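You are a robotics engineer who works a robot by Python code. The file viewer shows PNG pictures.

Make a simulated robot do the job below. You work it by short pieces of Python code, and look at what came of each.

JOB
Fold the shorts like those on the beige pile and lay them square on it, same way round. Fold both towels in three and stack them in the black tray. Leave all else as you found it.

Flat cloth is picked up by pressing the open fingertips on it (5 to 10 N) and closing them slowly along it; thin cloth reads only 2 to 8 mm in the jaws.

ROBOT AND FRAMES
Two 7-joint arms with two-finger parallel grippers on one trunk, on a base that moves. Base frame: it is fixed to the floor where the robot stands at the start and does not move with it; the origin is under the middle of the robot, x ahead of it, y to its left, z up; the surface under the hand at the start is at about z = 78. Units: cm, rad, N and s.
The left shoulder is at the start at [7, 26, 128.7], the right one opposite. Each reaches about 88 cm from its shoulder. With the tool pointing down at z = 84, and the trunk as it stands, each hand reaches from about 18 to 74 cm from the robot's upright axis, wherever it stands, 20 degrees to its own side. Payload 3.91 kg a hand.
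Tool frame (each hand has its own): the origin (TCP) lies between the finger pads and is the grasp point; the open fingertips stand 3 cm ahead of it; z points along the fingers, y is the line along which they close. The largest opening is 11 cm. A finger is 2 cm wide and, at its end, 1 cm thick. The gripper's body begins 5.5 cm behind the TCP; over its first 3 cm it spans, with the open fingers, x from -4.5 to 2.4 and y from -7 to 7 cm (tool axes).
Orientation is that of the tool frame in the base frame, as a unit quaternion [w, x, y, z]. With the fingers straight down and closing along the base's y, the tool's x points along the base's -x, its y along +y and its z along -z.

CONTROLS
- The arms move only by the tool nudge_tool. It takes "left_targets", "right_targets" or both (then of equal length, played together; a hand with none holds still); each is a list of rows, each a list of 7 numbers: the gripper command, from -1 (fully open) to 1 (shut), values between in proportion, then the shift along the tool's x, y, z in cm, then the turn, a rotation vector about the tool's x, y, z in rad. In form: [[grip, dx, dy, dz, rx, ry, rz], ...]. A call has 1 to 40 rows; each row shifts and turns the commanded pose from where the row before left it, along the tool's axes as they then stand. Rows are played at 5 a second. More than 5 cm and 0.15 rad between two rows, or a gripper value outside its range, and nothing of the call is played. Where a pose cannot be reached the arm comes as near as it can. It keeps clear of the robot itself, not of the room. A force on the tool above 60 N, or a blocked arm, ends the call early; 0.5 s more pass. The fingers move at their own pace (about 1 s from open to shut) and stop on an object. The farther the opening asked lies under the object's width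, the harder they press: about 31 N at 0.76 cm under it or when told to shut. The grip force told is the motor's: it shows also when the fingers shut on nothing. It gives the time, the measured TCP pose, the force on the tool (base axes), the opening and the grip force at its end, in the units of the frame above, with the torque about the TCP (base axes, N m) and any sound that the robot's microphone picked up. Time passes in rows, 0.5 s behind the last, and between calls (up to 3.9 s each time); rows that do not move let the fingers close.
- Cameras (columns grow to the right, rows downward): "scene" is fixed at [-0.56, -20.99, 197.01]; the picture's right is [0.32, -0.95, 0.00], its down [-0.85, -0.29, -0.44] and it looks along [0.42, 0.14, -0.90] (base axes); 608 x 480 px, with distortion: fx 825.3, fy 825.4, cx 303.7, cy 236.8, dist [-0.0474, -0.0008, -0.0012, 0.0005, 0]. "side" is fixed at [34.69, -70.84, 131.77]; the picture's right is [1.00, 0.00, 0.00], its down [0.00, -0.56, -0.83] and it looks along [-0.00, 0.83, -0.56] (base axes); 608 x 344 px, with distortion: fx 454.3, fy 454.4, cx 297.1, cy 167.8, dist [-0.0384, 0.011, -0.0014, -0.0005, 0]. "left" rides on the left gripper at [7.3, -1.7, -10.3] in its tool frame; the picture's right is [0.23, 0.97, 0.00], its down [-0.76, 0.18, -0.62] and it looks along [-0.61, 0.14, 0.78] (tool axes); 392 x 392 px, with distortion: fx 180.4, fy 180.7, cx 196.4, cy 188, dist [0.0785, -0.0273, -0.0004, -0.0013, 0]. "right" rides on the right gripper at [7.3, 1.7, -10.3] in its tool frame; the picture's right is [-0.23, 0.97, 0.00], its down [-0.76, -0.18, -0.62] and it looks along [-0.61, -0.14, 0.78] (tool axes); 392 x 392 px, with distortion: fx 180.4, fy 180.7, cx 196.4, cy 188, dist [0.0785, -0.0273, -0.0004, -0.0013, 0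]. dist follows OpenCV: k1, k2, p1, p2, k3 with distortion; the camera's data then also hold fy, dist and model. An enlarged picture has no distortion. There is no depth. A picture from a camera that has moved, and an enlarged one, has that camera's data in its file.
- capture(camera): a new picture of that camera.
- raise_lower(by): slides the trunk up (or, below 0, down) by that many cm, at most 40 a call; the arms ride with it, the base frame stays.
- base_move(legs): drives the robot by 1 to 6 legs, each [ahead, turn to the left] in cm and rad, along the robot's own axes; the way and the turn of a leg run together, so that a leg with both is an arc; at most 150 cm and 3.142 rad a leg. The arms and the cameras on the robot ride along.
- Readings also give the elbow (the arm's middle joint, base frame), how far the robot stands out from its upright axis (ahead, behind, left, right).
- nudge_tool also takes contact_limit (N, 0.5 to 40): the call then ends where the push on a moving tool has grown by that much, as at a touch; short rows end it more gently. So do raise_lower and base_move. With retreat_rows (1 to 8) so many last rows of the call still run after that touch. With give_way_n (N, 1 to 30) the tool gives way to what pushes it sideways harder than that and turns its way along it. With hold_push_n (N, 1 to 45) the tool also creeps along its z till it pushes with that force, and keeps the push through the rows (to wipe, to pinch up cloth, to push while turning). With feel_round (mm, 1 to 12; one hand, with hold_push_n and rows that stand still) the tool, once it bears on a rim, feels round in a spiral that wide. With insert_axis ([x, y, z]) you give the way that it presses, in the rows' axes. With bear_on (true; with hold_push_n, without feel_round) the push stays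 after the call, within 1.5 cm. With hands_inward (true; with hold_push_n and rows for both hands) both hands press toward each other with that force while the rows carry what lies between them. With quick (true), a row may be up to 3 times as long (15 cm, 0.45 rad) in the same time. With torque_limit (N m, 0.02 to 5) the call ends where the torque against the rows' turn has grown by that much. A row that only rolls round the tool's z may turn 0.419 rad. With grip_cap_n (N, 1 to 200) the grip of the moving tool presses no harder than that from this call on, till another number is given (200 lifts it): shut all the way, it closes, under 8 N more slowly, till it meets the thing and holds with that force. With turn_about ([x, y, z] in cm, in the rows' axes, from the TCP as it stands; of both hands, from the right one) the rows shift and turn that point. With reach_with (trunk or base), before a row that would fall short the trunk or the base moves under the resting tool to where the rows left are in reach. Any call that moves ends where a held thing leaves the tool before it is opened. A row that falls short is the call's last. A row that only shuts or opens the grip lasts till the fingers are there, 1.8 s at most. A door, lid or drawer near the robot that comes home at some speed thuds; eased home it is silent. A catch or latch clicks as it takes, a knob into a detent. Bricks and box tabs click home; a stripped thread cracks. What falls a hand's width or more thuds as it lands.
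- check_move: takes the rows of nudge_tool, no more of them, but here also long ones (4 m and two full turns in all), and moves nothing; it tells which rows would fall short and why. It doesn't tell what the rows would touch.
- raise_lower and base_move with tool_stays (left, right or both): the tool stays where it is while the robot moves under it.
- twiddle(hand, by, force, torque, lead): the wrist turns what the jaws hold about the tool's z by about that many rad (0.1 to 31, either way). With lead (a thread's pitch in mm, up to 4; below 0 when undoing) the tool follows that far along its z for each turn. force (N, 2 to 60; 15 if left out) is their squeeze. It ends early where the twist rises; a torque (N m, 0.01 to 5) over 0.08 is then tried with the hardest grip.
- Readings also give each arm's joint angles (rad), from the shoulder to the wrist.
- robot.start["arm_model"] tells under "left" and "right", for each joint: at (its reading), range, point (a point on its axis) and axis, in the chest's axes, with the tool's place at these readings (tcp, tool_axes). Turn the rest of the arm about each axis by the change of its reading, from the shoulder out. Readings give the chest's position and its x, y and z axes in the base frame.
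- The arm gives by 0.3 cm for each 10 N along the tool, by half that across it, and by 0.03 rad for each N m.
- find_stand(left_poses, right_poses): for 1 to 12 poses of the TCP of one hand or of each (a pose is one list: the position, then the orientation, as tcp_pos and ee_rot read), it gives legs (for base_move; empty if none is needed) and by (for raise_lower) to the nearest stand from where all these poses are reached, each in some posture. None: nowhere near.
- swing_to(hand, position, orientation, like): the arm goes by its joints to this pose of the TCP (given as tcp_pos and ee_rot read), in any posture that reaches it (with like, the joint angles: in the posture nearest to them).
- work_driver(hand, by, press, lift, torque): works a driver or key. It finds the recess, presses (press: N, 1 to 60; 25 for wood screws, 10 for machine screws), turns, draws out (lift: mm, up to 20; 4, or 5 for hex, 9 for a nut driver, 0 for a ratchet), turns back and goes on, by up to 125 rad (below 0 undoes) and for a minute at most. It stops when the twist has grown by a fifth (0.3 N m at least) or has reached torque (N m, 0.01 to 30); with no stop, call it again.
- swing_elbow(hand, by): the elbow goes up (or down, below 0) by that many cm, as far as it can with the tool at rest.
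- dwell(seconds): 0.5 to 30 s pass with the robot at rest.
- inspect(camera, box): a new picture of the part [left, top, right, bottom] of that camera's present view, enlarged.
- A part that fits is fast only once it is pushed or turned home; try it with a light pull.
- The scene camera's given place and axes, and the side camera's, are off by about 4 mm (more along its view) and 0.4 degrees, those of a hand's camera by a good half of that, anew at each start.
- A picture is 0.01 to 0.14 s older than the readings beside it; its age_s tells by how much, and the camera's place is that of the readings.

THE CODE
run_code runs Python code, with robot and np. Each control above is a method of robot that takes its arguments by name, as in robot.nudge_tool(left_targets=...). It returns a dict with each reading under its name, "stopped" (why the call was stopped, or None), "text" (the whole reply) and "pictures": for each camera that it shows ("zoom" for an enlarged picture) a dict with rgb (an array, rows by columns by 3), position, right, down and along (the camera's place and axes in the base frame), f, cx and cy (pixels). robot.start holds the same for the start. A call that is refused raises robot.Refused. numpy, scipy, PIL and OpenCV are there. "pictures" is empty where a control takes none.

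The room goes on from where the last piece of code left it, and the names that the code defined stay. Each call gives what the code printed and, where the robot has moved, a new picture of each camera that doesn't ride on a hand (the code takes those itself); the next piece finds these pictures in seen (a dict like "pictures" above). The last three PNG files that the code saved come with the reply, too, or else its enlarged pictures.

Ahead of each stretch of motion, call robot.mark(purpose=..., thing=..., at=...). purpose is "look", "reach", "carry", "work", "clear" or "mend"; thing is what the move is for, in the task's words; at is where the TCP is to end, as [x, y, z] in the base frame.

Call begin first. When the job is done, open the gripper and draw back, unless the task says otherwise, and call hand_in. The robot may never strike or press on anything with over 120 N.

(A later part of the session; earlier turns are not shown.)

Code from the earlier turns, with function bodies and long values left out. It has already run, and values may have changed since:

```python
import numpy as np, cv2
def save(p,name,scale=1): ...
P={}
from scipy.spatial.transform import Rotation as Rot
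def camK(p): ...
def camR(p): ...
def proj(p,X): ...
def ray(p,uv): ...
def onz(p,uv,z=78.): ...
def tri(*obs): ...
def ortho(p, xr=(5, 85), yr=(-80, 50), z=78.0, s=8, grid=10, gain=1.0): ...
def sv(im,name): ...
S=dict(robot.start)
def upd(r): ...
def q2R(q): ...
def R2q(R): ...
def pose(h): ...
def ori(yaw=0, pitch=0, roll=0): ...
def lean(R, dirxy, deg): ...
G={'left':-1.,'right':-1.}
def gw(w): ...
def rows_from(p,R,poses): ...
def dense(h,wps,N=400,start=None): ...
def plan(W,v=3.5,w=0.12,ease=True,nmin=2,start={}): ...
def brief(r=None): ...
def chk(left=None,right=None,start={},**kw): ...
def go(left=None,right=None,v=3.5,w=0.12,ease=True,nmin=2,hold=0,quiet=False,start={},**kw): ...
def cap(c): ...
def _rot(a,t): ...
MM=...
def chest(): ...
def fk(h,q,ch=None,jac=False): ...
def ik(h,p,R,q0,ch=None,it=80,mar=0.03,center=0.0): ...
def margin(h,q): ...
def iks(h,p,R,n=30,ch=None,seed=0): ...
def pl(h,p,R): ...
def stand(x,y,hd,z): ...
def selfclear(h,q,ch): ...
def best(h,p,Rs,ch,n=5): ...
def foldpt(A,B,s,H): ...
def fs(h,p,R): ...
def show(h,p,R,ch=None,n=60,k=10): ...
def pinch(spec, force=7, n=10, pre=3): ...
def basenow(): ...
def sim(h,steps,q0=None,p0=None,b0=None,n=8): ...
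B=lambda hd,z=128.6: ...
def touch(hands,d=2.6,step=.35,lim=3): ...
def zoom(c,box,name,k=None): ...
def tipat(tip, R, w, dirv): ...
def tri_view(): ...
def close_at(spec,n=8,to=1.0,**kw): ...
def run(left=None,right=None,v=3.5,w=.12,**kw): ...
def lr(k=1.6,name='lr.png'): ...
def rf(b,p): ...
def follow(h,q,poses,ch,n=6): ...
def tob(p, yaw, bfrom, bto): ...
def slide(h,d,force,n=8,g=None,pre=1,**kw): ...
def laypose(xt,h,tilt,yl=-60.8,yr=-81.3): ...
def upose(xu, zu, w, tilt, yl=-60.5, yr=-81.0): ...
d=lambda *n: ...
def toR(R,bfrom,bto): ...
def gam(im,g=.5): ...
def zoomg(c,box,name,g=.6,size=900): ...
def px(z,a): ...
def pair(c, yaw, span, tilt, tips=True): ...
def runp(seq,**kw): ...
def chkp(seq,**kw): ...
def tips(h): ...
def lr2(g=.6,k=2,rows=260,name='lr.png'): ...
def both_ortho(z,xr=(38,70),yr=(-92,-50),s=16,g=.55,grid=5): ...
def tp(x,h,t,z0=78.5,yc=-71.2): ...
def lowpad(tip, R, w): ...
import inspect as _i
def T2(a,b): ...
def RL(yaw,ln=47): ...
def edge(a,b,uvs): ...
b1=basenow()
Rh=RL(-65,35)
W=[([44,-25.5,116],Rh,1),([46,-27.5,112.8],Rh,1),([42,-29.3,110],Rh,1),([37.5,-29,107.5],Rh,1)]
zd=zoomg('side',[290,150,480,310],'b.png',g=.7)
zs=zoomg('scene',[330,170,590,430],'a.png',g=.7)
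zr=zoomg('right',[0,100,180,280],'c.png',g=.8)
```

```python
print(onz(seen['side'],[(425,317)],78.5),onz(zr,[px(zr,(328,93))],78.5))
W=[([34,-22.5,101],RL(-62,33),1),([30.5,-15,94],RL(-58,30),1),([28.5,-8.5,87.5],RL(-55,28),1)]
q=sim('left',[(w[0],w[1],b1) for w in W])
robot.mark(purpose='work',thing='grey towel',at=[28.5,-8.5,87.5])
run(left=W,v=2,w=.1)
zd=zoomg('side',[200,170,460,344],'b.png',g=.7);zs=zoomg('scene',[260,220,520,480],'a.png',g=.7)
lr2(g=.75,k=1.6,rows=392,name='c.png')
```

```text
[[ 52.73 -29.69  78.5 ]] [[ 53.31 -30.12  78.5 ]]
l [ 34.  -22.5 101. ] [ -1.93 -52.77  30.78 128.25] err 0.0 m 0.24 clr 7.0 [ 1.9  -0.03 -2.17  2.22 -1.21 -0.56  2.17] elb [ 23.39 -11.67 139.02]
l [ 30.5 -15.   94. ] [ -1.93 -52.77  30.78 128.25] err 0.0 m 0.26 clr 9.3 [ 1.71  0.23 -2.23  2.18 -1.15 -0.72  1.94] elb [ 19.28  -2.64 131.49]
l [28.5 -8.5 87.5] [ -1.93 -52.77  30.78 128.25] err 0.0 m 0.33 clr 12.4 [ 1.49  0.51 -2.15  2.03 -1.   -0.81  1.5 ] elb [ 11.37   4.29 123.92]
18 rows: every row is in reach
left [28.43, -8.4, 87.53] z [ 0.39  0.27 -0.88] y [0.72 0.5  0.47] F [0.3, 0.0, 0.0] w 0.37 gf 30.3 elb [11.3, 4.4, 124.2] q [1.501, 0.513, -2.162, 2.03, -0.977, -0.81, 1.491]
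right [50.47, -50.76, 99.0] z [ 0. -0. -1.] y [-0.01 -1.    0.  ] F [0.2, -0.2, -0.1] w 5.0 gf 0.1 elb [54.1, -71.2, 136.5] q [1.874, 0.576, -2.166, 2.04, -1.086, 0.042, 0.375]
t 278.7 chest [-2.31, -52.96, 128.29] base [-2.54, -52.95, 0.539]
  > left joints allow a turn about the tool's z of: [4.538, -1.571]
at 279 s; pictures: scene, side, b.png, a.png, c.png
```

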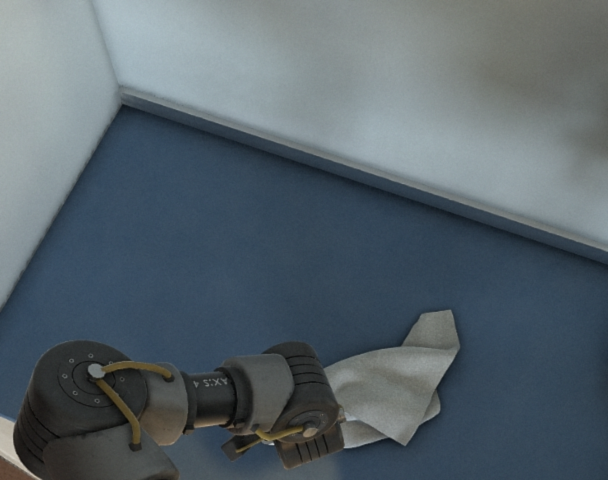

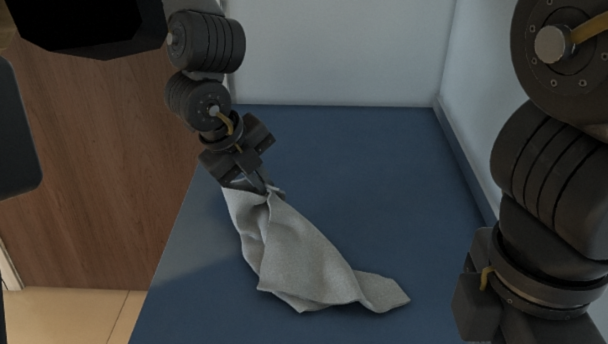

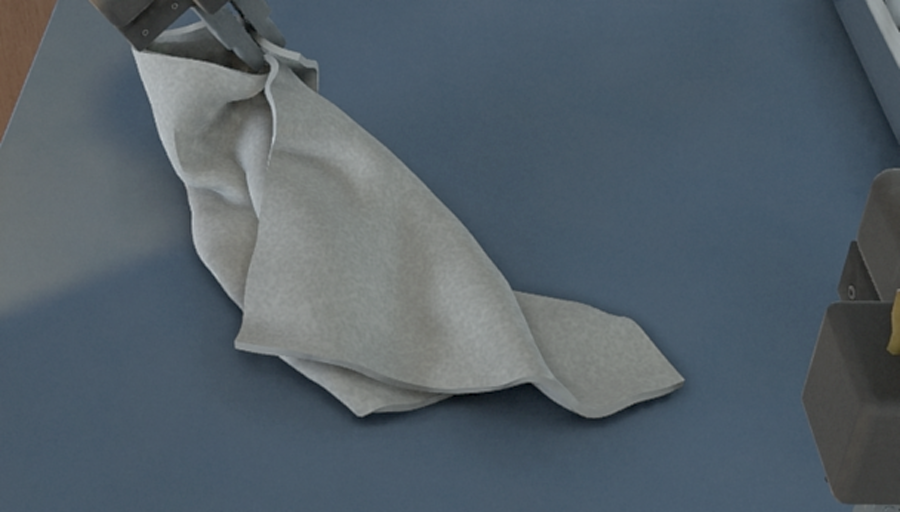

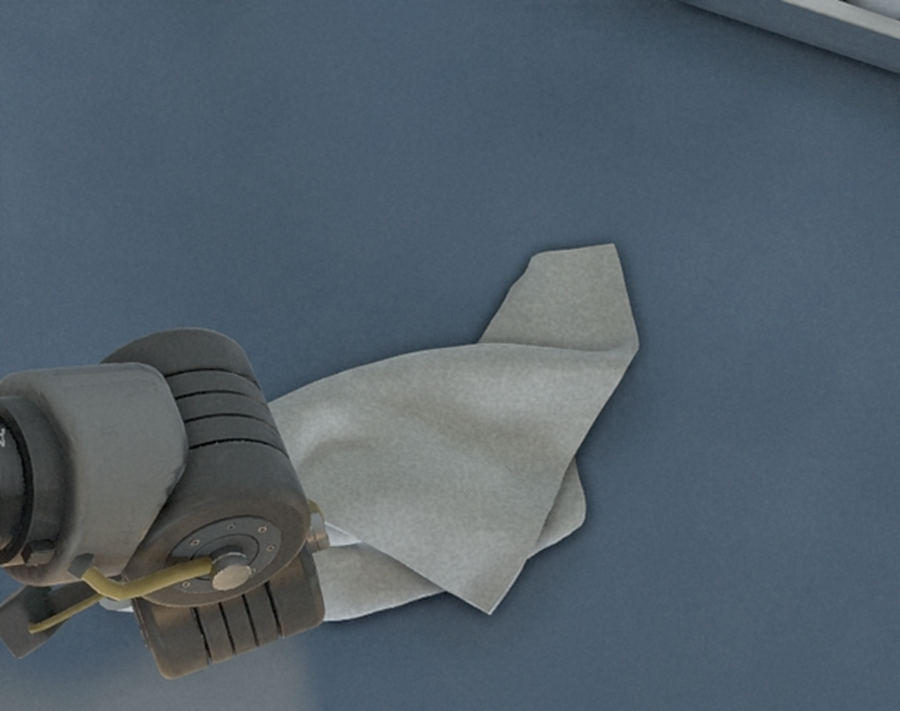

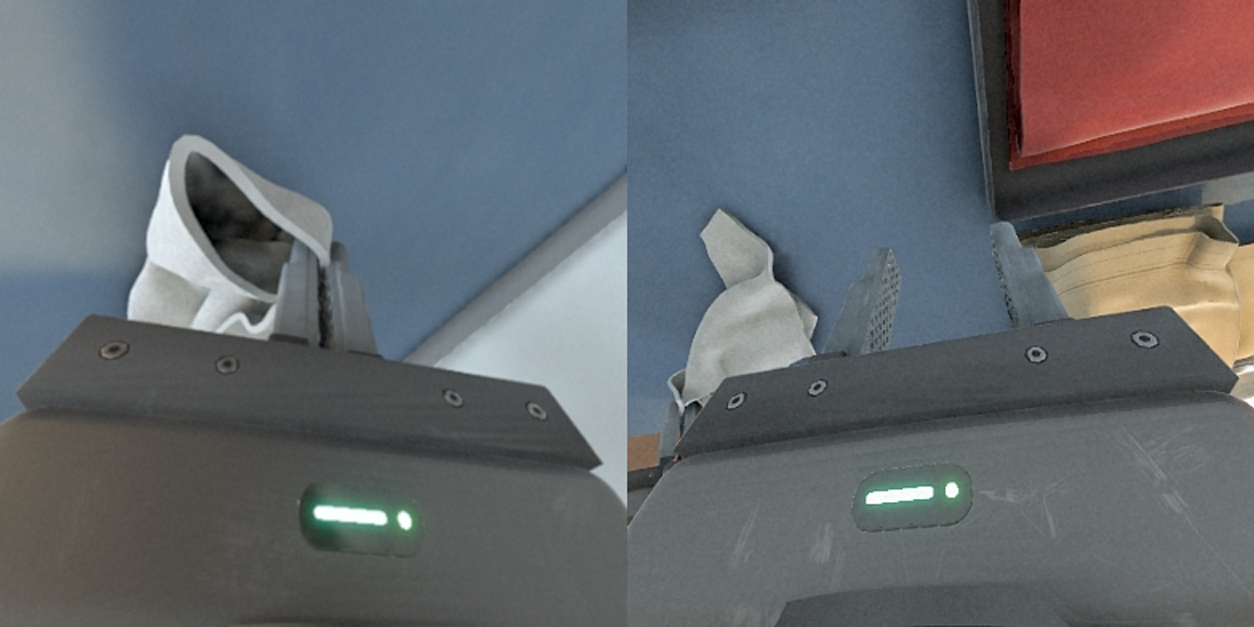

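```python
cs=np.array([6,37])*(130/260)
def T3(a,b): return tri((zs,px(zs,np.array(a)-cs)),(zd,px(zd,b)))
print('G2',T3((491,614),(235,345)));print('G3',T3((613,244),(685,379)));print('kink',T3((638,346),(592,417)));print('e4',T3((535,255),(628,318)))
print('under',T3((583,522),(361,416)))
zr=zoomg('right',[20,110,150,240],'c.png',g=.8)
sv(np.hstack([gam(ortho(zs,xr=(20,60),yr=(-40,0),z=78.5,s=16,grid=5),.7),gam(ortho(zd,xr=(20,60),yr=(-40,0),z=78.5,s=16,grid=5),.7)]),'a.png')
sv(gam(ortho(zr,xr=(35,60),yr=(-40,-15),z=78.5,s=30,grid=5),.7),'b.png')
```

```text
G2 (array([ 28.64, -26.01,  80.25]), [0.06, 0.06])
G3 (array([ 51.22, -26.94,  78.92]), [0.01, 0.01])
kink (array([ 45.88, -29.69,  79.34]), [0.24, 0.24])
e4 (array([ 49.09, -22.94,  78.94]), [0.06, 0.06])
under (array([ 35.07, -29.41,  79.21]), [0.07, 0.07])
at 279 s; pictures: c.png, a.png, b.png
```

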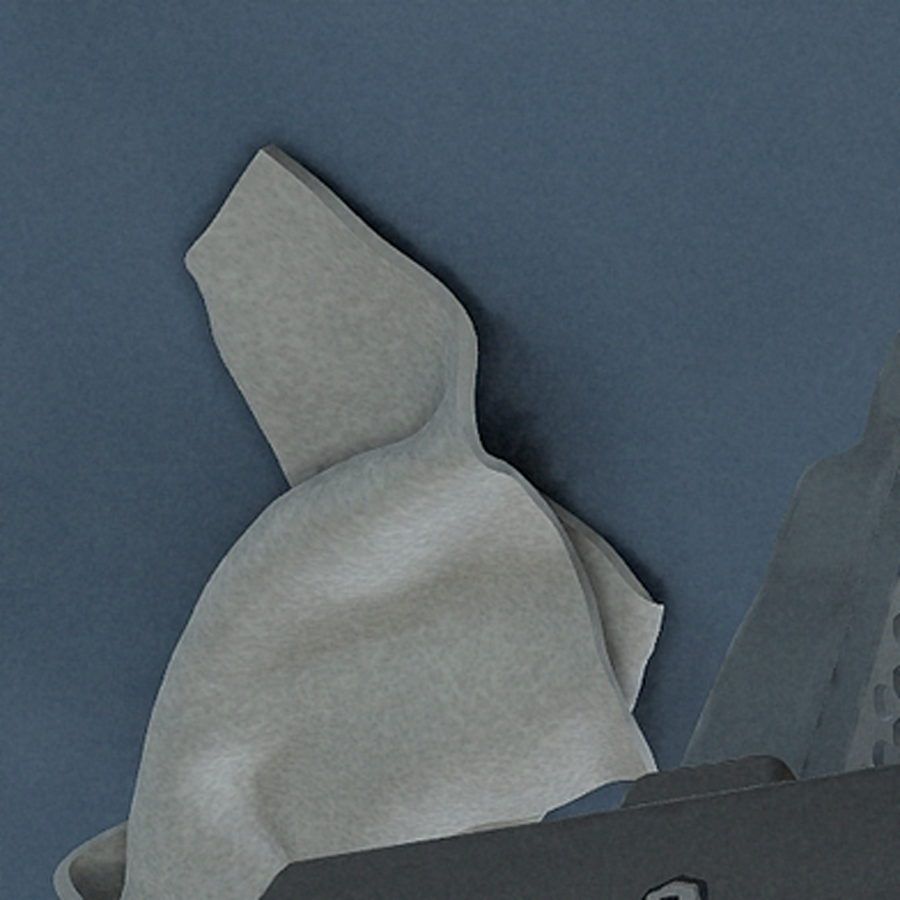

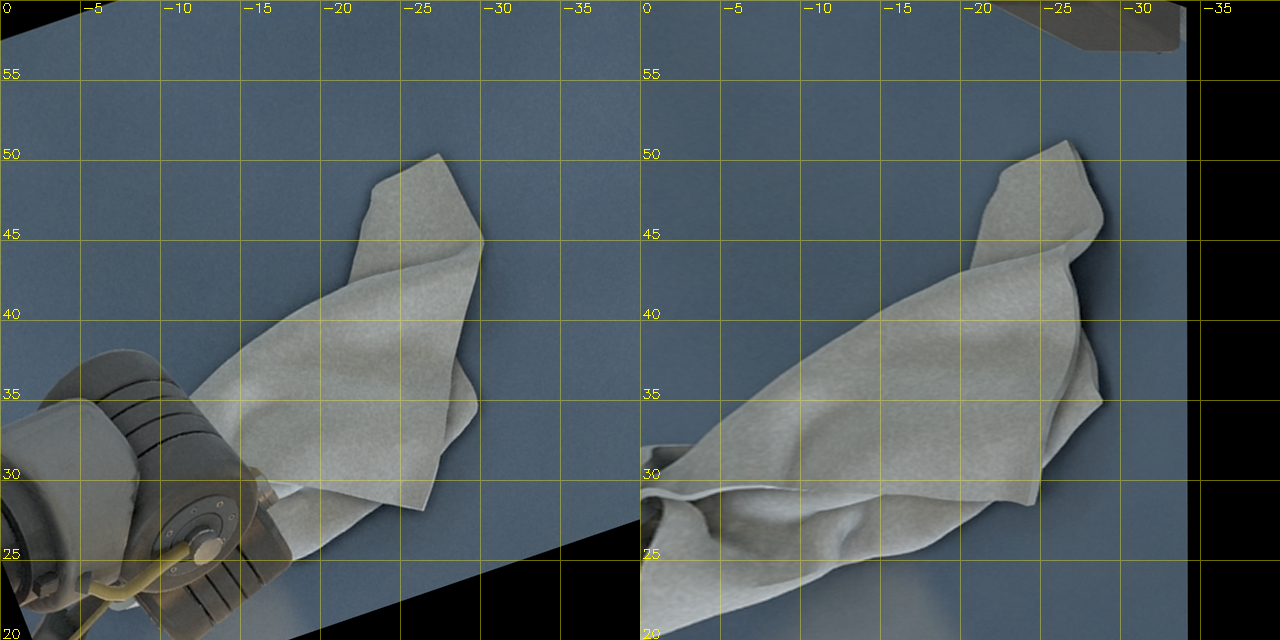

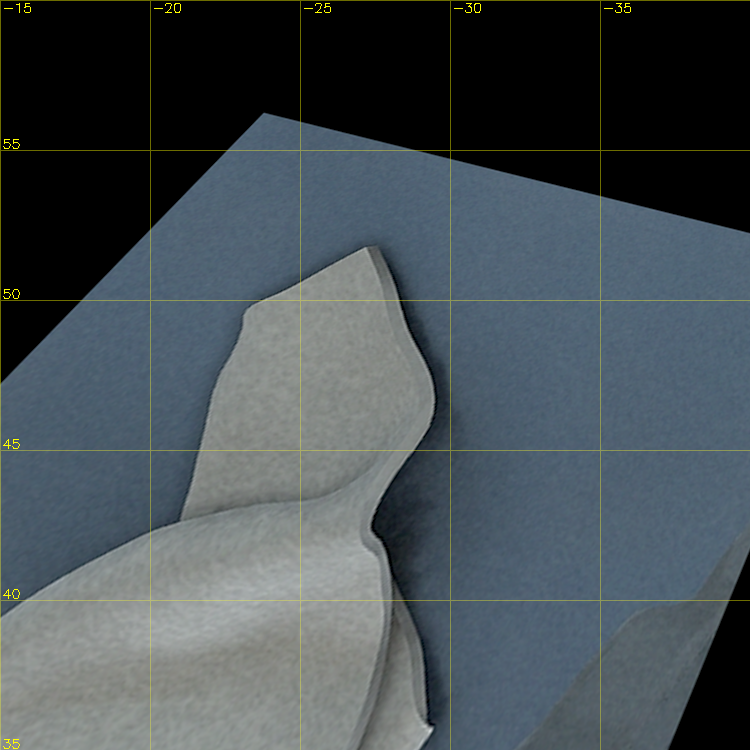

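```python
def az(a): return np.array([np.cos(np.radians(a)),np.sin(np.radians(a)),0])
def RA(a,beta): return lean(ori(a-90),az(a-90),90-beta)
G3=np.array([51.45,-27.15,0]);sd=az(205);ld=az(117)
tG3=G3+sd*1.6+ld*1.0;RR=lean(ori(207),az(117),3)
print(tG3)
qr=sim('right',[(tG3+[0,-2,90],RR,b1),(tG3+[0,0,81.3],RR,b1),(tG3+ld*1.6+[0,0,81.3],RR,b1),([49,-31,100],lean(ori(180),az(90),10),b1),([46,-39,130],lean(ori(129),az(39),30),b1)])
ql=sim('left',[([25,-10,96],RL(-52,25),b1),([27,-12,106],RA(39,60),b1),([33,-19,110],RA(39,25),b1),([44,-34,105],RA(39,22),b1),([38,-26,115],RA(39,55),b1),([32.3,-22,130],lean(ori(-51),az(39),30),b1)])
for j in robot.start['arm_model']['left']['joints'] if 'joints' in robot.start['arm_model']['left'] else []: print(j['range'])
```

```text
[ 49.55 -26.94   0.  ]
r [ 49.55 -28.94  90.  ] [ -1.93 -52.77  30.78 128.25] err 0.0 m 0.39 clr 10.3 [ 1.59  0.04 -2.11  1.28 -1.01  0.18 -0.22] elb [ 48.99 -51.33 127.31]
r [ 49.55 -26.94  81.3 ] [ -1.93 -52.77  30.78 128.25] err 0.0 m 0.33 clr 8.7 [ 1.37 -0.07 -2.1   0.93 -0.99  0.15 -0.41] elb [ 45.6  -48.48 119.23]
r [ 48.82 -25.51  81.3 ] [ -1.93 -52.77  30.78 128.25] err 0.0 m 0.29 clr 8.2 [ 1.33 -0.11 -2.01  0.84 -1.06  0.11 -0.48] elb [ 44.31 -47.42 118.1 ]
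r [ 49. -31. 100.] [ -1.93 -52.77  30.78 128.25] err 0.0 m 0.18 clr 9.0 [ 1.6   0.26 -1.7   1.58 -1.28 -0.02  0.29] elb [ 52.6  -58.59 129.06]
r [ 46. -39. 130.] [ -1.93 -52.77  30.78 128.25] err 0.0 m 0.05 clr 10.9 [ 2.33  0.41 -1.63  2.1  -1.42  0.2   1.58] elb [ 45.69 -68.85 152.96]
l [ 25. -10.  96.] [ -1.93 -52.77  30.78 128.25] err 0.0 m 0.18 clr 14.4 [ 1.7   0.49 -2.11  2.3  -1.28 -0.64  1.92] elb [ 12.27   3.85 131.02]
l [ 27. -12. 106.] [ -1.93 -52.77  30.78 128.25] err 0.0 m 0.21 clr 15.1 [ 1.74  0.9  -1.79  2.14 -0.92  0.13  1.42] elb [ -1.83   9.92 132.03]
l [ 33. -19. 110.] [ -1.93 -52.77  30.78 128.25] err 0.0 m 0.37 clr 17.9 [ 1.4   0.94 -1.59  2.11 -0.4   0.17  1.3 ] elb [ -3.43  10.17 124.04]
l [ 44. -34. 105.] [ -1.93 -52.77  30.78 128.25] err 0.0 m 0.42 clr 13.5 [ 1.24  0.45 -1.57  1.87 -0.32 -0.11  1.26] elb [ 12.12   1.93 116.89]
l [ 38. -26. 115.] [ -1.93 -52.77  30.78 128.25] err 0.0 m 0.49 clr 13.9 [ 1.78  0.48 -1.56  2.   -0.98  0.12  1.77] elb [ 12.23   3.11 135.65]
l [ 32.3 -22.  130. ] [ -1.93 -52.77  30.78 128.25] err 0.0 m 0.08 clr 7.7 [ 2.47  0.2  -1.72  2.1  -1.39  0.31  2.01] elb [  8.61 -11.03 157.47]
at 279 s; pictures: none, as the robot has not moved
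```

```python
pl,Rl=pose('left');pr,Rr=pose('right')
robot.mark(purpose='reach',thing='grey towel',at=[float(tG3[0]),float(tG3[1]-.8),87])
g4=gw(4.4)
run(left=[(pl+[-.3,-.2,-.6],Rl,gw(4.5)),(pl-Rl.apply([0,0,7]),Rl,gw(5.5)),([27,-11,103],RA(39,58),gw(6))],
    right=[([50.3,-45,98],ori(186),gw(5)),([50,-38,95],ori(195),g4),(tG3+[0,-.8,87],RR,g4)],v=2.2,w=.1)
zr=zoomg('right',[110,90,290,270],'c.png',g=.8)
sv(gam(ortho(zr,xr=(40,58),yr=(-36,-18),z=78.6,s=40,grid=2),.7),'b.png')
```

```text
16 rows: every row is in reach
left [27.05, -11.07, 102.98] z [ 0.33 -0.41 -0.85] y [0.78 0.63 0.  ] F [-0.1, 0.9, -0.1] w 5.88 gf 0.0 elb [-2.4, 10.11, 130.9] q [1.712, 0.92, -1.885, 2.105, -0.815, 0.108, 1.339]
right [49.52, -27.74, 86.98] z [-0.02  0.04 -1.  ] y [ 0.46 -0.89 -0.05] F [0.3, -0.1, -0.1] w 4.29 gf 0.1 elb [47.4, -49.2, 125.9] q [1.56, -0.037, -2.222, 1.18, -0.906, 0.236, -0.208]
t 282.3 chest [-2.3, -52.93, 128.24] base [-2.54, -52.95, 0.539]
  > left joints allow a turn about the tool's z of: [4.363, -1.571]
  > right joints allow a turn about the tool's z of: [3.665, -2.967]
at 282 s; pictures: scene, side, c.png, b.png
```

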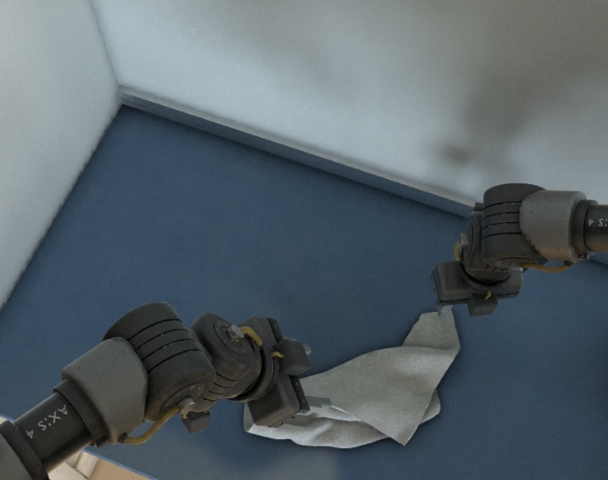

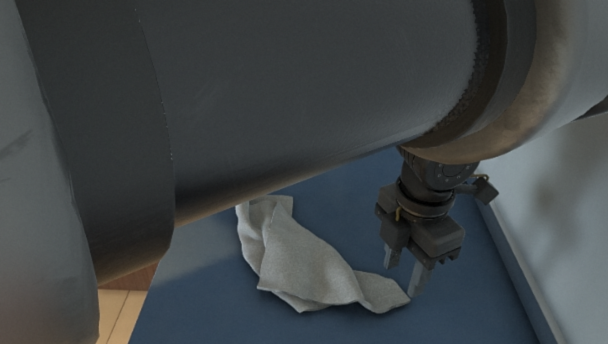

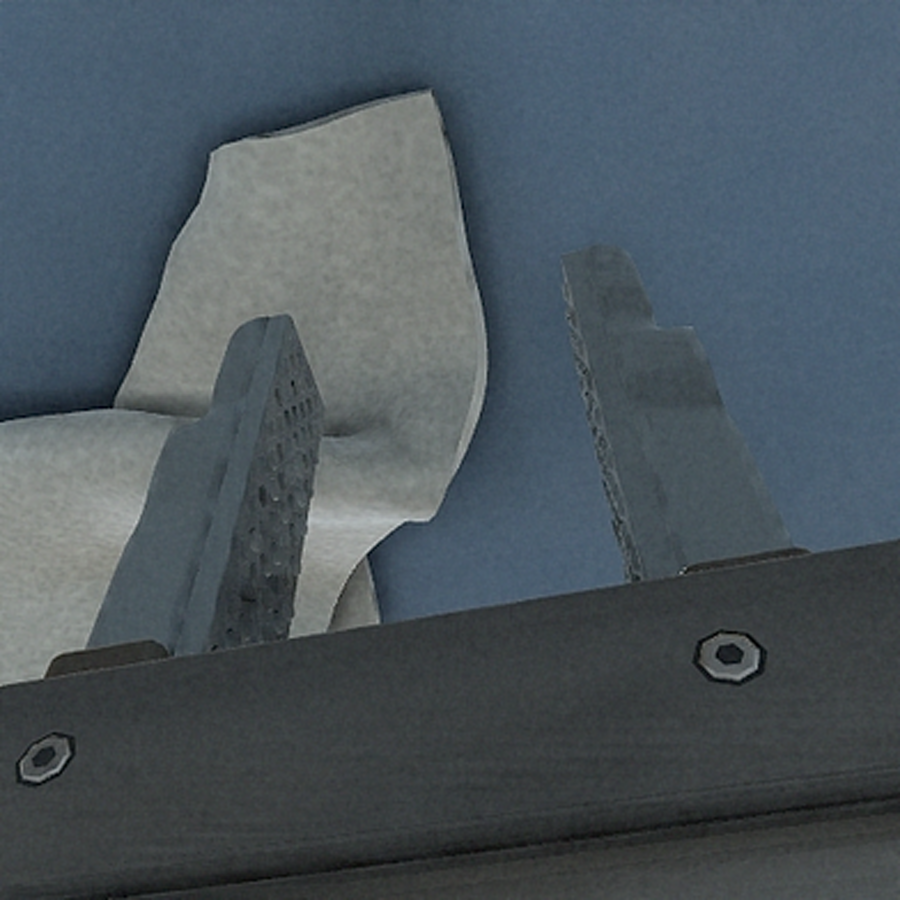

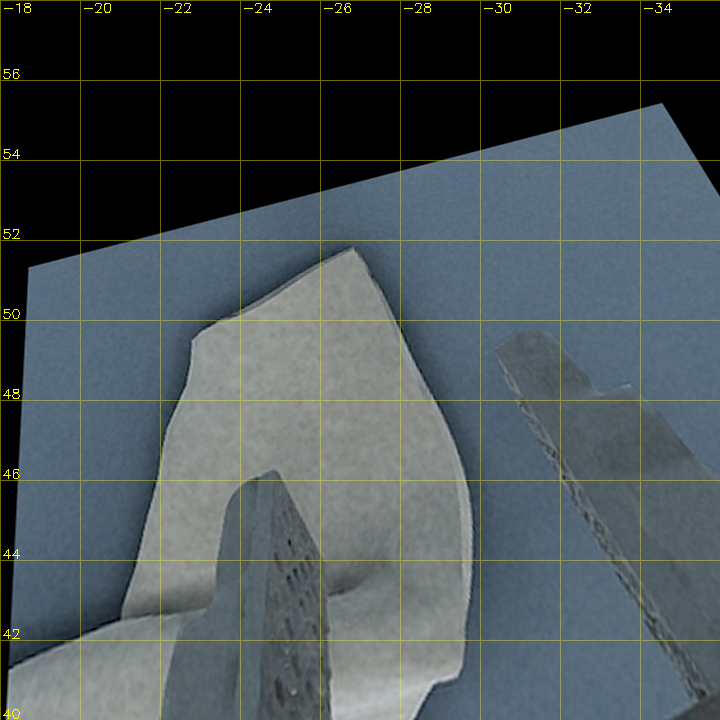

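```python
G3=np.array([51.8,-26.85,0]);sd=az(208);ld=az(118)
tG3=G3+sd*1.6+ld*1.15;RR=lean(ori(208),ld,3)
robot.mark(purpose='reach',thing='grey towel',at=[float(tG3[0]),float(tG3[1]),81.3])
run(right=[(tG3-ld*.15+[0,0,82.3],RR,G['right'])],v=2.5,quiet=True)
touch(['right'],d=1.8,step=.3,lim=2.5)
pinch({'right':ld[:2]*1.7},force=6,n=10,pre=2)
zr=zoomg('right',[110,90,290,270],'c.png',g=.8);zd=zoomg('side',[340,240,450,340],'b.png',g=.7)
```

```text
4 rows: every row is in reach
touch stopped in row 6 (right hand): the force on the tool changed by as much as was asked; the commanded pose now lies on the row's line, as far along as the tool got [('right', [50.01, -26.64, 81.38], [0.3, -0.4, 1.7])]
left [26.99, -11.11, 103.05] z [ 0.33 -0.41 -0.85] y [0.77 0.63 0.  ] F [-0.1, 0.6, 0.2] w 5.88 gf 0.1 elb [-2.5, 10.1, 130.9] q [1.716, 0.92, -1.885, 2.107, -0.815, 0.108, 1.34]
right [49.19, -25.21, 81.41] z [-0.02  0.05 -1.  ] y [ 0.47 -0.88 -0.06] F [0.9, -1.4, 6.1] w 0.48 gf 6.7 elb [44.1, -46.4, 120.2] q [1.407, -0.147, -2.246, 0.89, -0.888, 0.271, -0.328]
t 288.0 chest [-2.36, -53.02, 128.18] base [-2.54, -52.95, 0.539]
  > right joints allow a turn about the tool's z of: [5.236, -2.793]
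at 288 s; pictures: scene, side, c.png, b.png
```

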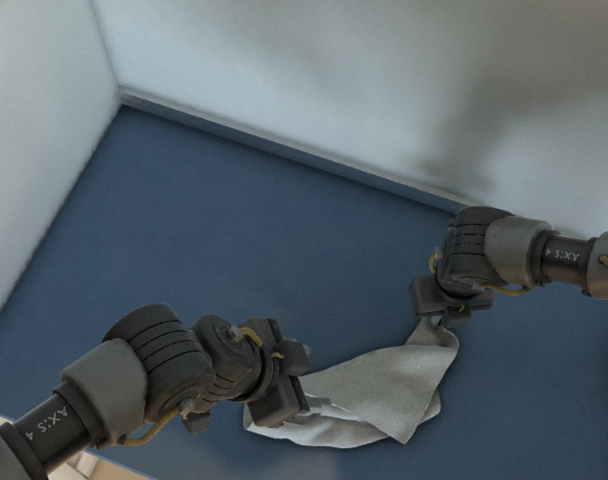

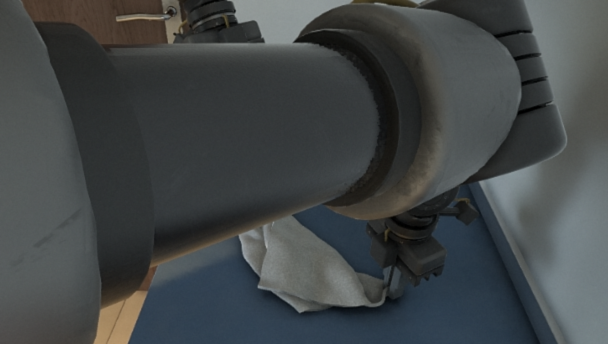

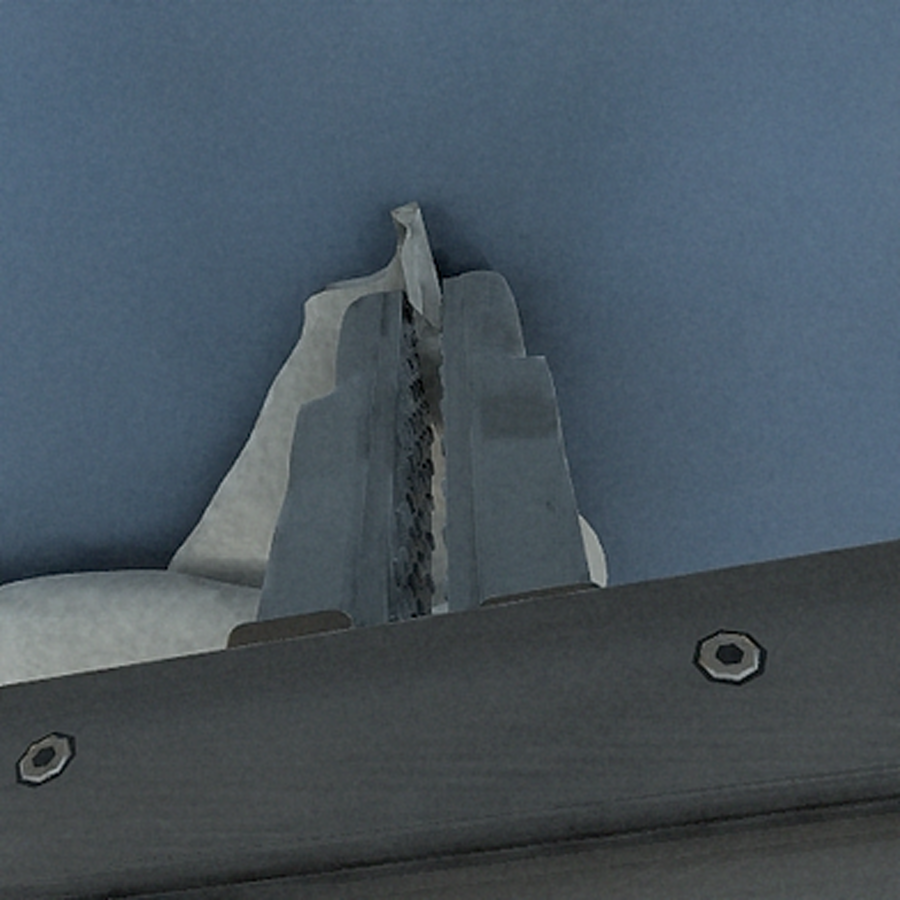

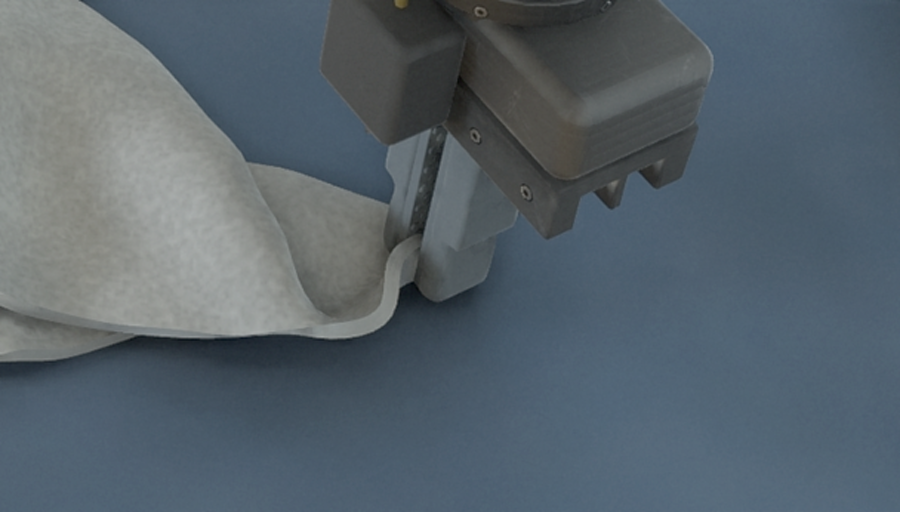

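```python
robot.mark(purpose='work',thing='grey towel',at=[46,-38,130])
pr,Rr=pose('right')
run(right=[(pr+[0,0,2],Rr,1),([48.8,-29,100],lean(ori(185),az(95),8),1),([47.5,-34,116],lean(ori(155),az(65),18),1),([46,-38,130],lean(ori(129),az(39),30),1)],v=3,w=.12,hold=5)
cap('side');cap('scene')
zd=zoomg('side',[300,0,608,344],'b.png',g=.7)
lr2(g=.75,k=1.6,rows=392,name='c.png')
```

```text
19 rows: every row is in reach
left [27.05, -11.07, 103.01] z [ 0.33 -0.41 -0.85] y [0.77 0.63 0.  ] F [-0.2, 0.9, 0.0] w 5.88 gf 0.0 elb [-2.5, 10.1, 130.9] q [1.714, 0.92, -1.885, 2.107, -0.815, 0.108, 1.339]
right [45.96, -37.94, 129.76] z [ 0.39  0.31 -0.87] y [-0.67 -0.55 -0.5 ] F [0.2, -0.4, -0.4] w 0.41 gf 4.5 elb [42.8, -68.7, 155.9] q [2.454, 0.361, -1.826, 2.08, -1.227, 0.232, 1.597]
t 292.9 chest [-2.29, -52.96, 128.22] base [-2.54, -52.95, 0.539]
  > right joints allow a turn about the tool's z of: [1.396, -4.538]
at 295 s; pictures: scene, side, b.png, c.png
```

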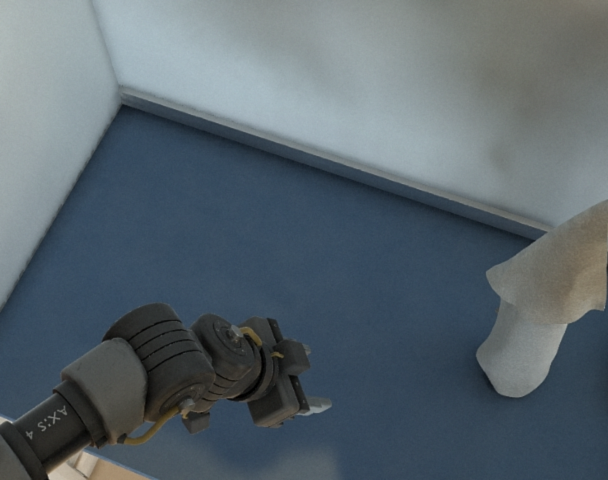

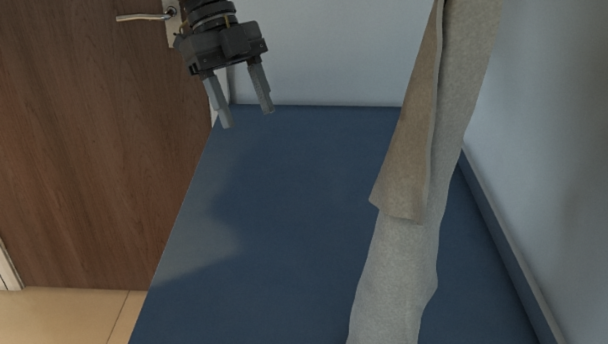

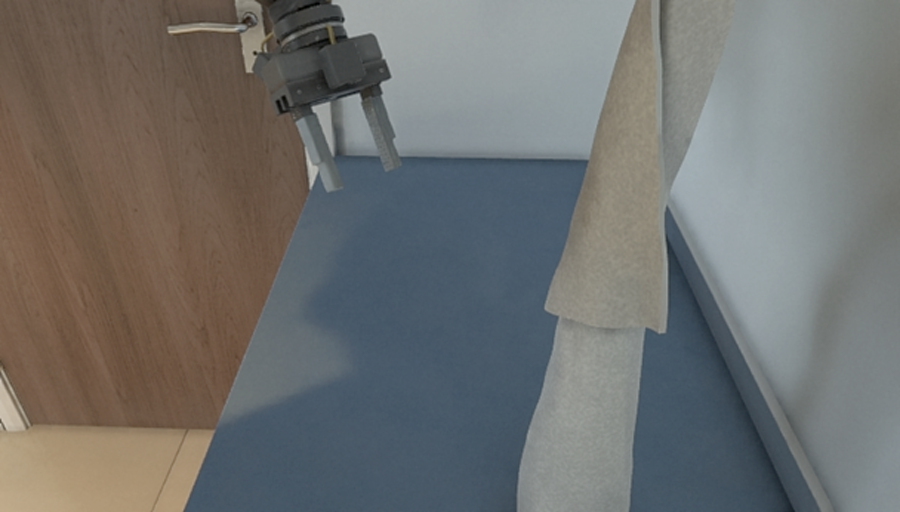

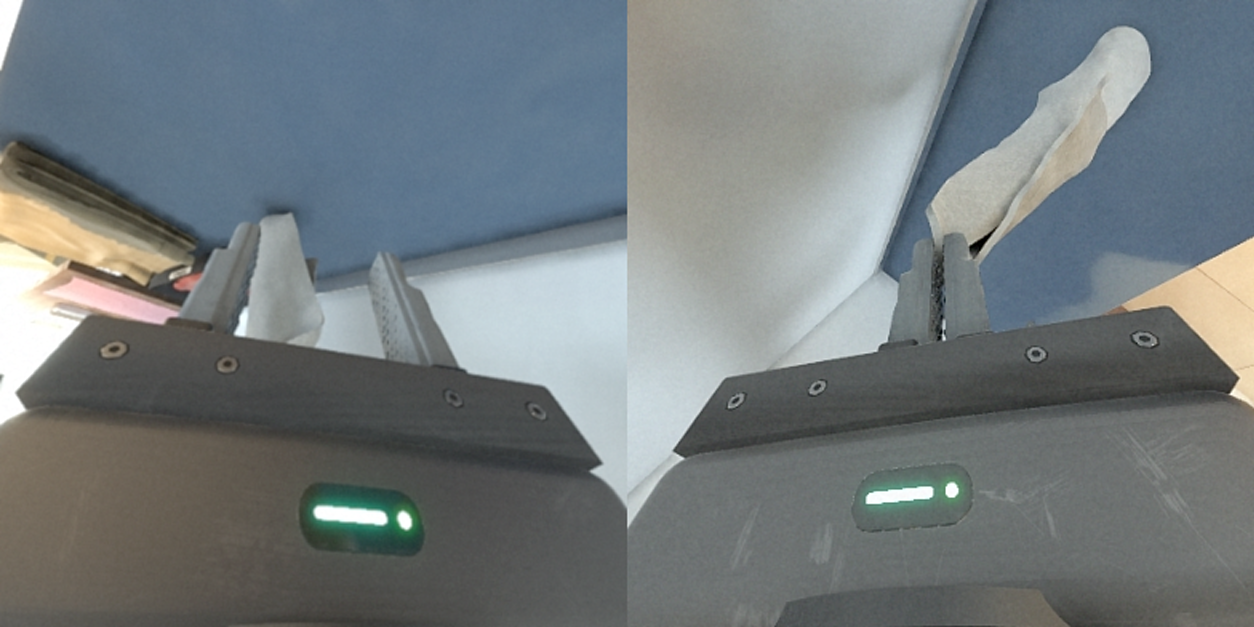

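```python
zs=zoomg('scene',[448,190,608,410],'a.png',g=.7)
zd=zoomg('side',[350,120,490,260],'b.png',g=.7)
zr=zoomg('right',[170,0,350,180],'c.png',g=.8)
print([ (k,S[k]) for k in S if 'trunk' in k])
am=robot.start['arm_model']['left'];print(type(am), am.keys() if hasattr(am,'keys') else len(am))
for h in('left','right'):
    print(h,[ (v['range']) for k,v in robot.start['arm_model'][h].items() if isinstance(v,dict) and 'range' in v], [j['range'] for v in robot.start['arm_model'][h].values() if isinstance(v,list) and len(v) and isinstance(v[0],dict) for j in v])
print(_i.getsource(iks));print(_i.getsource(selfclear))
```

```text
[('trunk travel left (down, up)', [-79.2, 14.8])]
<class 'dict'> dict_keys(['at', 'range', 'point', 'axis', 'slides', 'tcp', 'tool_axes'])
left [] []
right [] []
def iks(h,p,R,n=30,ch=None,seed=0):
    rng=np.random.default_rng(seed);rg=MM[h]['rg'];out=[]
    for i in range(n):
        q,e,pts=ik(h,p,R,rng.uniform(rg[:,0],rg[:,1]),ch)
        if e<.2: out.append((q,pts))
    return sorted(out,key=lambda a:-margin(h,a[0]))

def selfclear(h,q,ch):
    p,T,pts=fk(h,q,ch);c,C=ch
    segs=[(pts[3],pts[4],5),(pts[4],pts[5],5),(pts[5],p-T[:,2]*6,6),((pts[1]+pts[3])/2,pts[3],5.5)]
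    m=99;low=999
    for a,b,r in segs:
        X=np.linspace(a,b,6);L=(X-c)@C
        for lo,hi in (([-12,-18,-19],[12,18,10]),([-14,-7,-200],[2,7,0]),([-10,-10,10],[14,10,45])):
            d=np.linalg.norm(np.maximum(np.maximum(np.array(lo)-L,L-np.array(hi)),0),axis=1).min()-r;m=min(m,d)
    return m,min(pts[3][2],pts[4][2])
at 300 s; pictures: a.png, b.png, c.png
```

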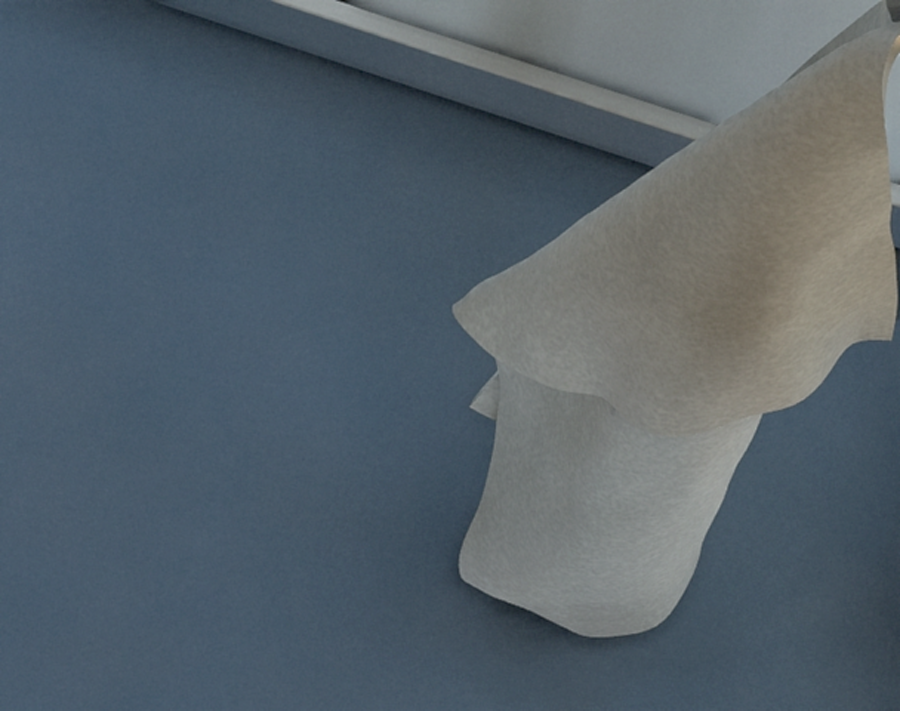

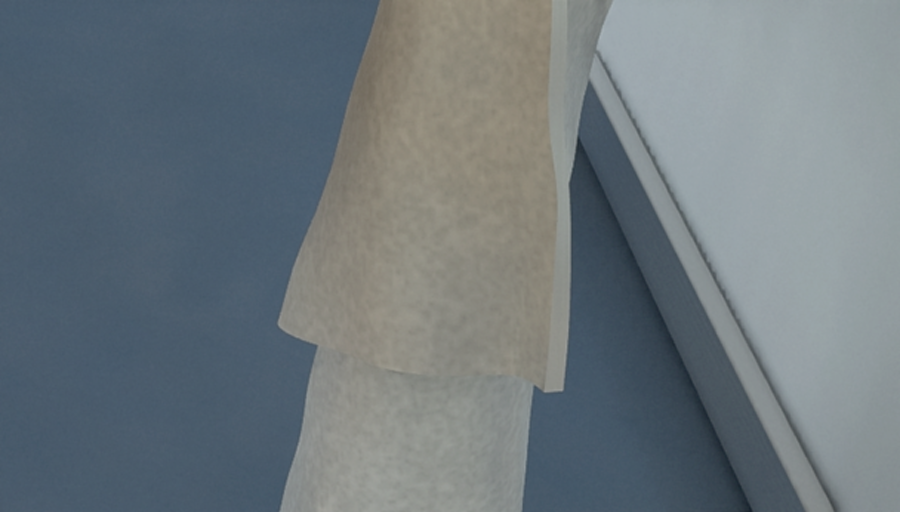

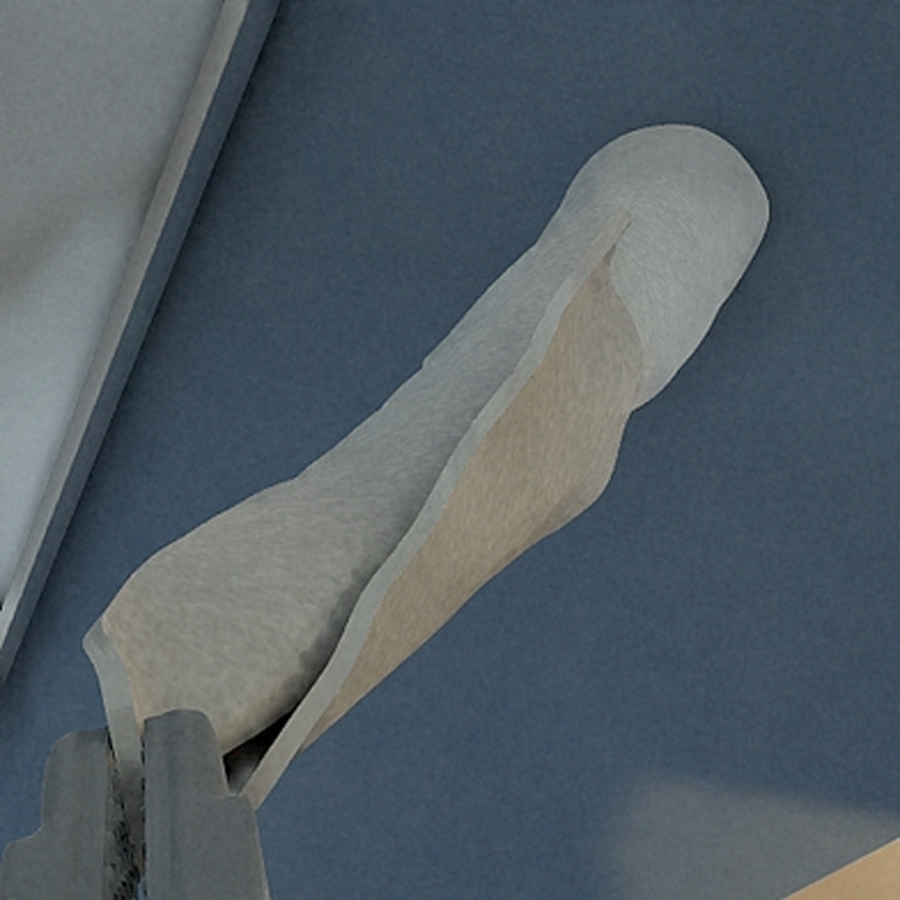

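```python
cs=np.array([6,37])*(130/220)*(711/711)
print(zs['k'],zd['k'],zr['k'],zs['rgb'].shape)
def TT(*o): return tri(*[(z,px(z,np.array(uv)-(cs if z is zs else 0))) for z,uv in o])
print('G2',TT((zs,(892,340)),(zd,(545,392)),(zr,(630,222))))
print('ridge',TT((zs,(453,307)),(zd,(279,324))))
def along(zA,uvs,zB,poly):
    # for pixels in A find the point on polyline in B that fits best
    poly=np.array(poly,float);pts=np.vstack([np.linspace(poly[i],poly[i+1],25) for i in range(len(poly)-1)])
    for uv in uvs:
        res=[(TT((zA,uv),(zB,p))) for p in pts];i=int(np.argmin([r[1][0] for r in res]));print(uv,pts[i].round(),res[i])
print('e2');along(zs,[(860,342),(830,368),(800,400),(762,414),(700,432),(612,410),(560,388),(500,360)],zd,[(545,392),(530,378),(480,372),(420,374),(370,364),(318,344),(279,324)])
print('short');along(zr,[(560,320),(490,425),(400,570),(320,720),(262,805)],zs,[(892,340),(897,280),(888,200),(884,110),(895,40)])
print(MM['left']['rg'],MM['right']['rg'])
```

```text
1.480263157894737 1.480263157894737 2.295918367346939 (480, 608, 3)
G2 (array([ 46.68, -43.07, 107.38]), [0.23, 0.17, 0.34])
ridge (array([ 45.25, -28.64,  98.3 ]), [1.75, 1.75])
e2
(860, 342) [522. 377.] (array([ 46.49, -42.3 , 106.95]), [0.0, 0.0])
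(830, 368) [462. 373.] (array([ 45.38, -41.56, 106.42]), [0.01, 0.01])
(800, 400) [395. 369.] (array([ 44.01, -40.85, 105.92]), [0.01, 0.01])
(762, 414) [353. 357.] (array([ 43.27, -39.74, 105.35]), [0.0, 0.0])
(700, 432) [294. 332.] (array([ 42.17, -37.85, 104.6 ]), [0.0, 0.0])
(612, 410) [305. 337.] (array([ 43.17, -34.95, 102.  ]), [0.0, 0.0])
(560, 388) [327. 347.] (array([ 44.29, -33.1 , 100.09]), [0.0, 0.0])
(500, 360) [355. 358.] (array([ 45.8 , -30.83,  97.73]), [0.01, 0.01])
short
(560, 320) [896. 273.] (array([ 46.44, -41.68, 112.77]), [0.0, 0.0])
(490, 425) [891. 227.] (array([ 46.25, -40.4 , 116.12]), [0.0, 0.0])
(400, 570) [887. 170.] (array([ 45.89, -38.94, 120.2 ]), [0.02, 0.02])
(320, 720) [884. 121.] (array([ 45.39, -37.75, 123.81]), [0.02, 0.02])
(262, 805) [888.  87.] (array([ 45.31, -37.17, 125.87]), [0.02, 0.02])
[[-1.15  2.97]
 [-0.4   2.57]
 [-2.57  2.57]
 [ 0.03  2.51]
 [-1.47  1.47]
 [-2.01  2.01]
 [-3.    3.  ]] [[-1.15  2.97]
 [-0.4   2.57]
 [-2.57  2.57]
 [ 0.03  2.51]
 [-1.47  1.47]
 [-2.01  2.01]
 [-3.    3.  ]]
at 300 s; pictures: none, as the robot has not moved
```

```python
b1=basenow();qr0=np.array(S['right_joint angles']);ql0=np.array(S['left_joint angles']);pr,Rr=pose('right');pl,Rl=pose('left')
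def RAz(A,beta,roll=0): return RA(A+90,beta)*Rot.from_euler('z',roll,degrees=True)   # left fingers pointing to azimuth A, beta below level, camera underneath
for dz in(0,14):
    ch=stand(b1[0],b1[1],b1[2],b1[3]+dz)
    for pos in([46,-30,133],[42,-26,133],[50,-38,133]):
        for phi in(60,90,110):
            out=[]
            for d,t in((0,0),(39,15),(0,20),(0,30),(-30,20),(-30,30),(20,35)):
                R=lean(ori(129-phi),az(d),t)
                w,q=follow('right',qr0,[(pr+[0,0,dz],Rr),(pos,R)],ch)
                out.append('%d/%d:%.1f'%(d,t,w))
            print(dz,pos,phi,out)
for dz in(0,14):
    ch=stand(b1[0],b1[1],b1[2],b1[3]+dz)
    for pos in([41,-28,110],[37,-24,110],[46,-34,110]):
        out=[]
        for A in(0,20,40,60,80):
            R=RAz(A,22);pre=np.array(pos)-R.apply([0,0,9])
            w,q=follow('left',ql0,[(pl+[0,0,dz],Rl),(pre,R),(pos,R)],ch,n=8)
            out.append('%d: %.1f clr %.0f'%(A,w,selfclear('left',q,ch)[0]))
        print('L',dz,pos,out)
```

```text
0 [46, -30, 133] 60 ['0/0:0.0', '39/15:0.0', '0/20:0.0', '0/30:0.0', '-30/20:0.0', '-30/30:0.0', '20/35:0.0']
0 [46, -30, 133] 90 ['0/0:0.0', '39/15:0.0', '0/20:0.0', '0/30:0.0', '-30/20:0.0', '-30/30:0.0', '20/35:0.8']
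0 [46, -30, 133] 110 ['0/0:0.0', '39/15:2.1', '0/20:1.5', '0/30:2.9', '-30/20:0.0', '-30/30:0.0', '20/35:5.4']
0 [42, -26, 133] 60 ['0/0:0.0', '39/15:0.0', '0/20:0.0', '0/30:0.0', '-30/20:0.6', '-30/30:2.0', '20/35:0.0']
0 [42, -26, 133] 90 ['0/0:0.0', '39/15:0.0', '0/20:0.0', '0/30:0.0', '-30/20:0.6', '-30/30:2.0', '20/35:1.3']
0 [42, -26, 133] 110 ['0/0:0.0', '39/15:2.6', '0/20:1.6', '0/30:2.9', '-30/20:0.6', '-30/30:2.1', '20/35:5.7']
0 [50, -38, 133] 60 ['0/0:0.0', '39/15:0.0', '0/20:0.0', '0/30:0.0', '-30/20:0.0', '-30/30:0.0', '20/35:0.0']
0 [50, -38, 133] 90 ['0/0:0.0', '39/15:0.0', '0/20:0.0', '0/30:0.0', '-30/20:0.0', '-30/30:0.0', '20/35:0.4']
0 [50, -38, 133] 110 ['0/0:0.0', '39/15:1.6', '0/20:1.5', '0/30:3.1', '-30/20:0.0', '-30/30:0.0', '20/35:5.0']
14 [46, -30, 133] 60 ['0/0:0.0', '39/15:0.0', '0/20:0.0', '0/30:0.0', '-30/20:0.0', '-30/30:0.0', '20/35:0.0']
14 [46, -30, 133] 90 ['0/0:0.0', '39/15:0.3', '0/20:0.6', '0/30:2.2', '-30/20:0.0', '-30/30:0.0', '20/35:3.9']
14 [46, -30, 133] 110 ['0/0:2.0', '39/15:4.9', '0/20:5.1', '0/30:6.7', '-30/20:3.0', '-30/30:3.4', '20/35:8.4']
14 [42, -26, 133] 60 ['0/0:0.0', '39/15:0.0', '0/20:0.0', '0/30:0.0', '-30/20:0.0', '-30/30:0.7', '20/35:0.0']
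14 [42, -26, 133] 90 ['0/0:0.0', '39/15:1.2', '0/20:1.1', '0/30:2.5', '-30/20:0.0', '-30/30:0.7', '20/35:4.6']
14 [42, -26, 133] 110 ['0/0:2.6', '39/15:5.7', '0/20:5.4', '0/30:6.8', '-30/20:3.1', '-30/30:4.3', '20/35:9.1']
14 [50, -38, 133] 60 ['0/0:0.0', '39/15:0.0', '0/20:0.0', '0/30:0.0', '-30/20:0.0', '-30/30:0.0', '20/35:0.0']
14 [50, -38, 133] 90 ['0/0:0.0', '39/15:0.0', '0/20:0.4', '0/30:2.2', '-30/20:0.0', '-30/30:0.0', '20/35:3.4']
14 [50, -38, 133] 110 ['0/0:1.7', '39/15:4.3', '0/20:5.0', '0/30:6.8', '-30/20:3.5', '-30/30:4.4', '20/35:7.7']
L 0 [41, -28, 110] ['0: 3.1 clr 10', '20: 5.7 clr 11', '40: 7.5 clr 10', '60: 13.1 clr 11', '80: 18.6 clr 10']
L 0 [37, -24, 110] ['0: 6.7 clr 15', '20: 7.0 clr 13', '40: 7.6 clr 12', '60: 12.9 clr 12', '80: 18.7 clr 12']
L 0 [46, -34, 110] ['0: 2.9 clr 10', '20: 6.7 clr 9', '40: 8.6 clr 8', '60: 13.6 clr 8', '80: 15.0 clr 5']
L 14 [41, -28, 110] ['0: 0.0 clr 7', '20: 0.0 clr 10', '40: 5.0 clr 9', '60: 9.8 clr 8', '80: 12.5 clr 7']
L 14 [37, -24, 110] ['0: 0.0 clr 11', '20: 0.2 clr -1', '40: 5.3 clr 10', '60: 10.5 clr 10', '80: 14.8 clr 10']
L 14 [46, -34, 110] ['0: 0.0 clr 4', '20: 0.0 clr 9', '40: 3.8 clr 7', '60: 7.5 clr 5', '80: 9.9 clr 3']
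at 300 s; pictures: none, as the robot has not moved
```

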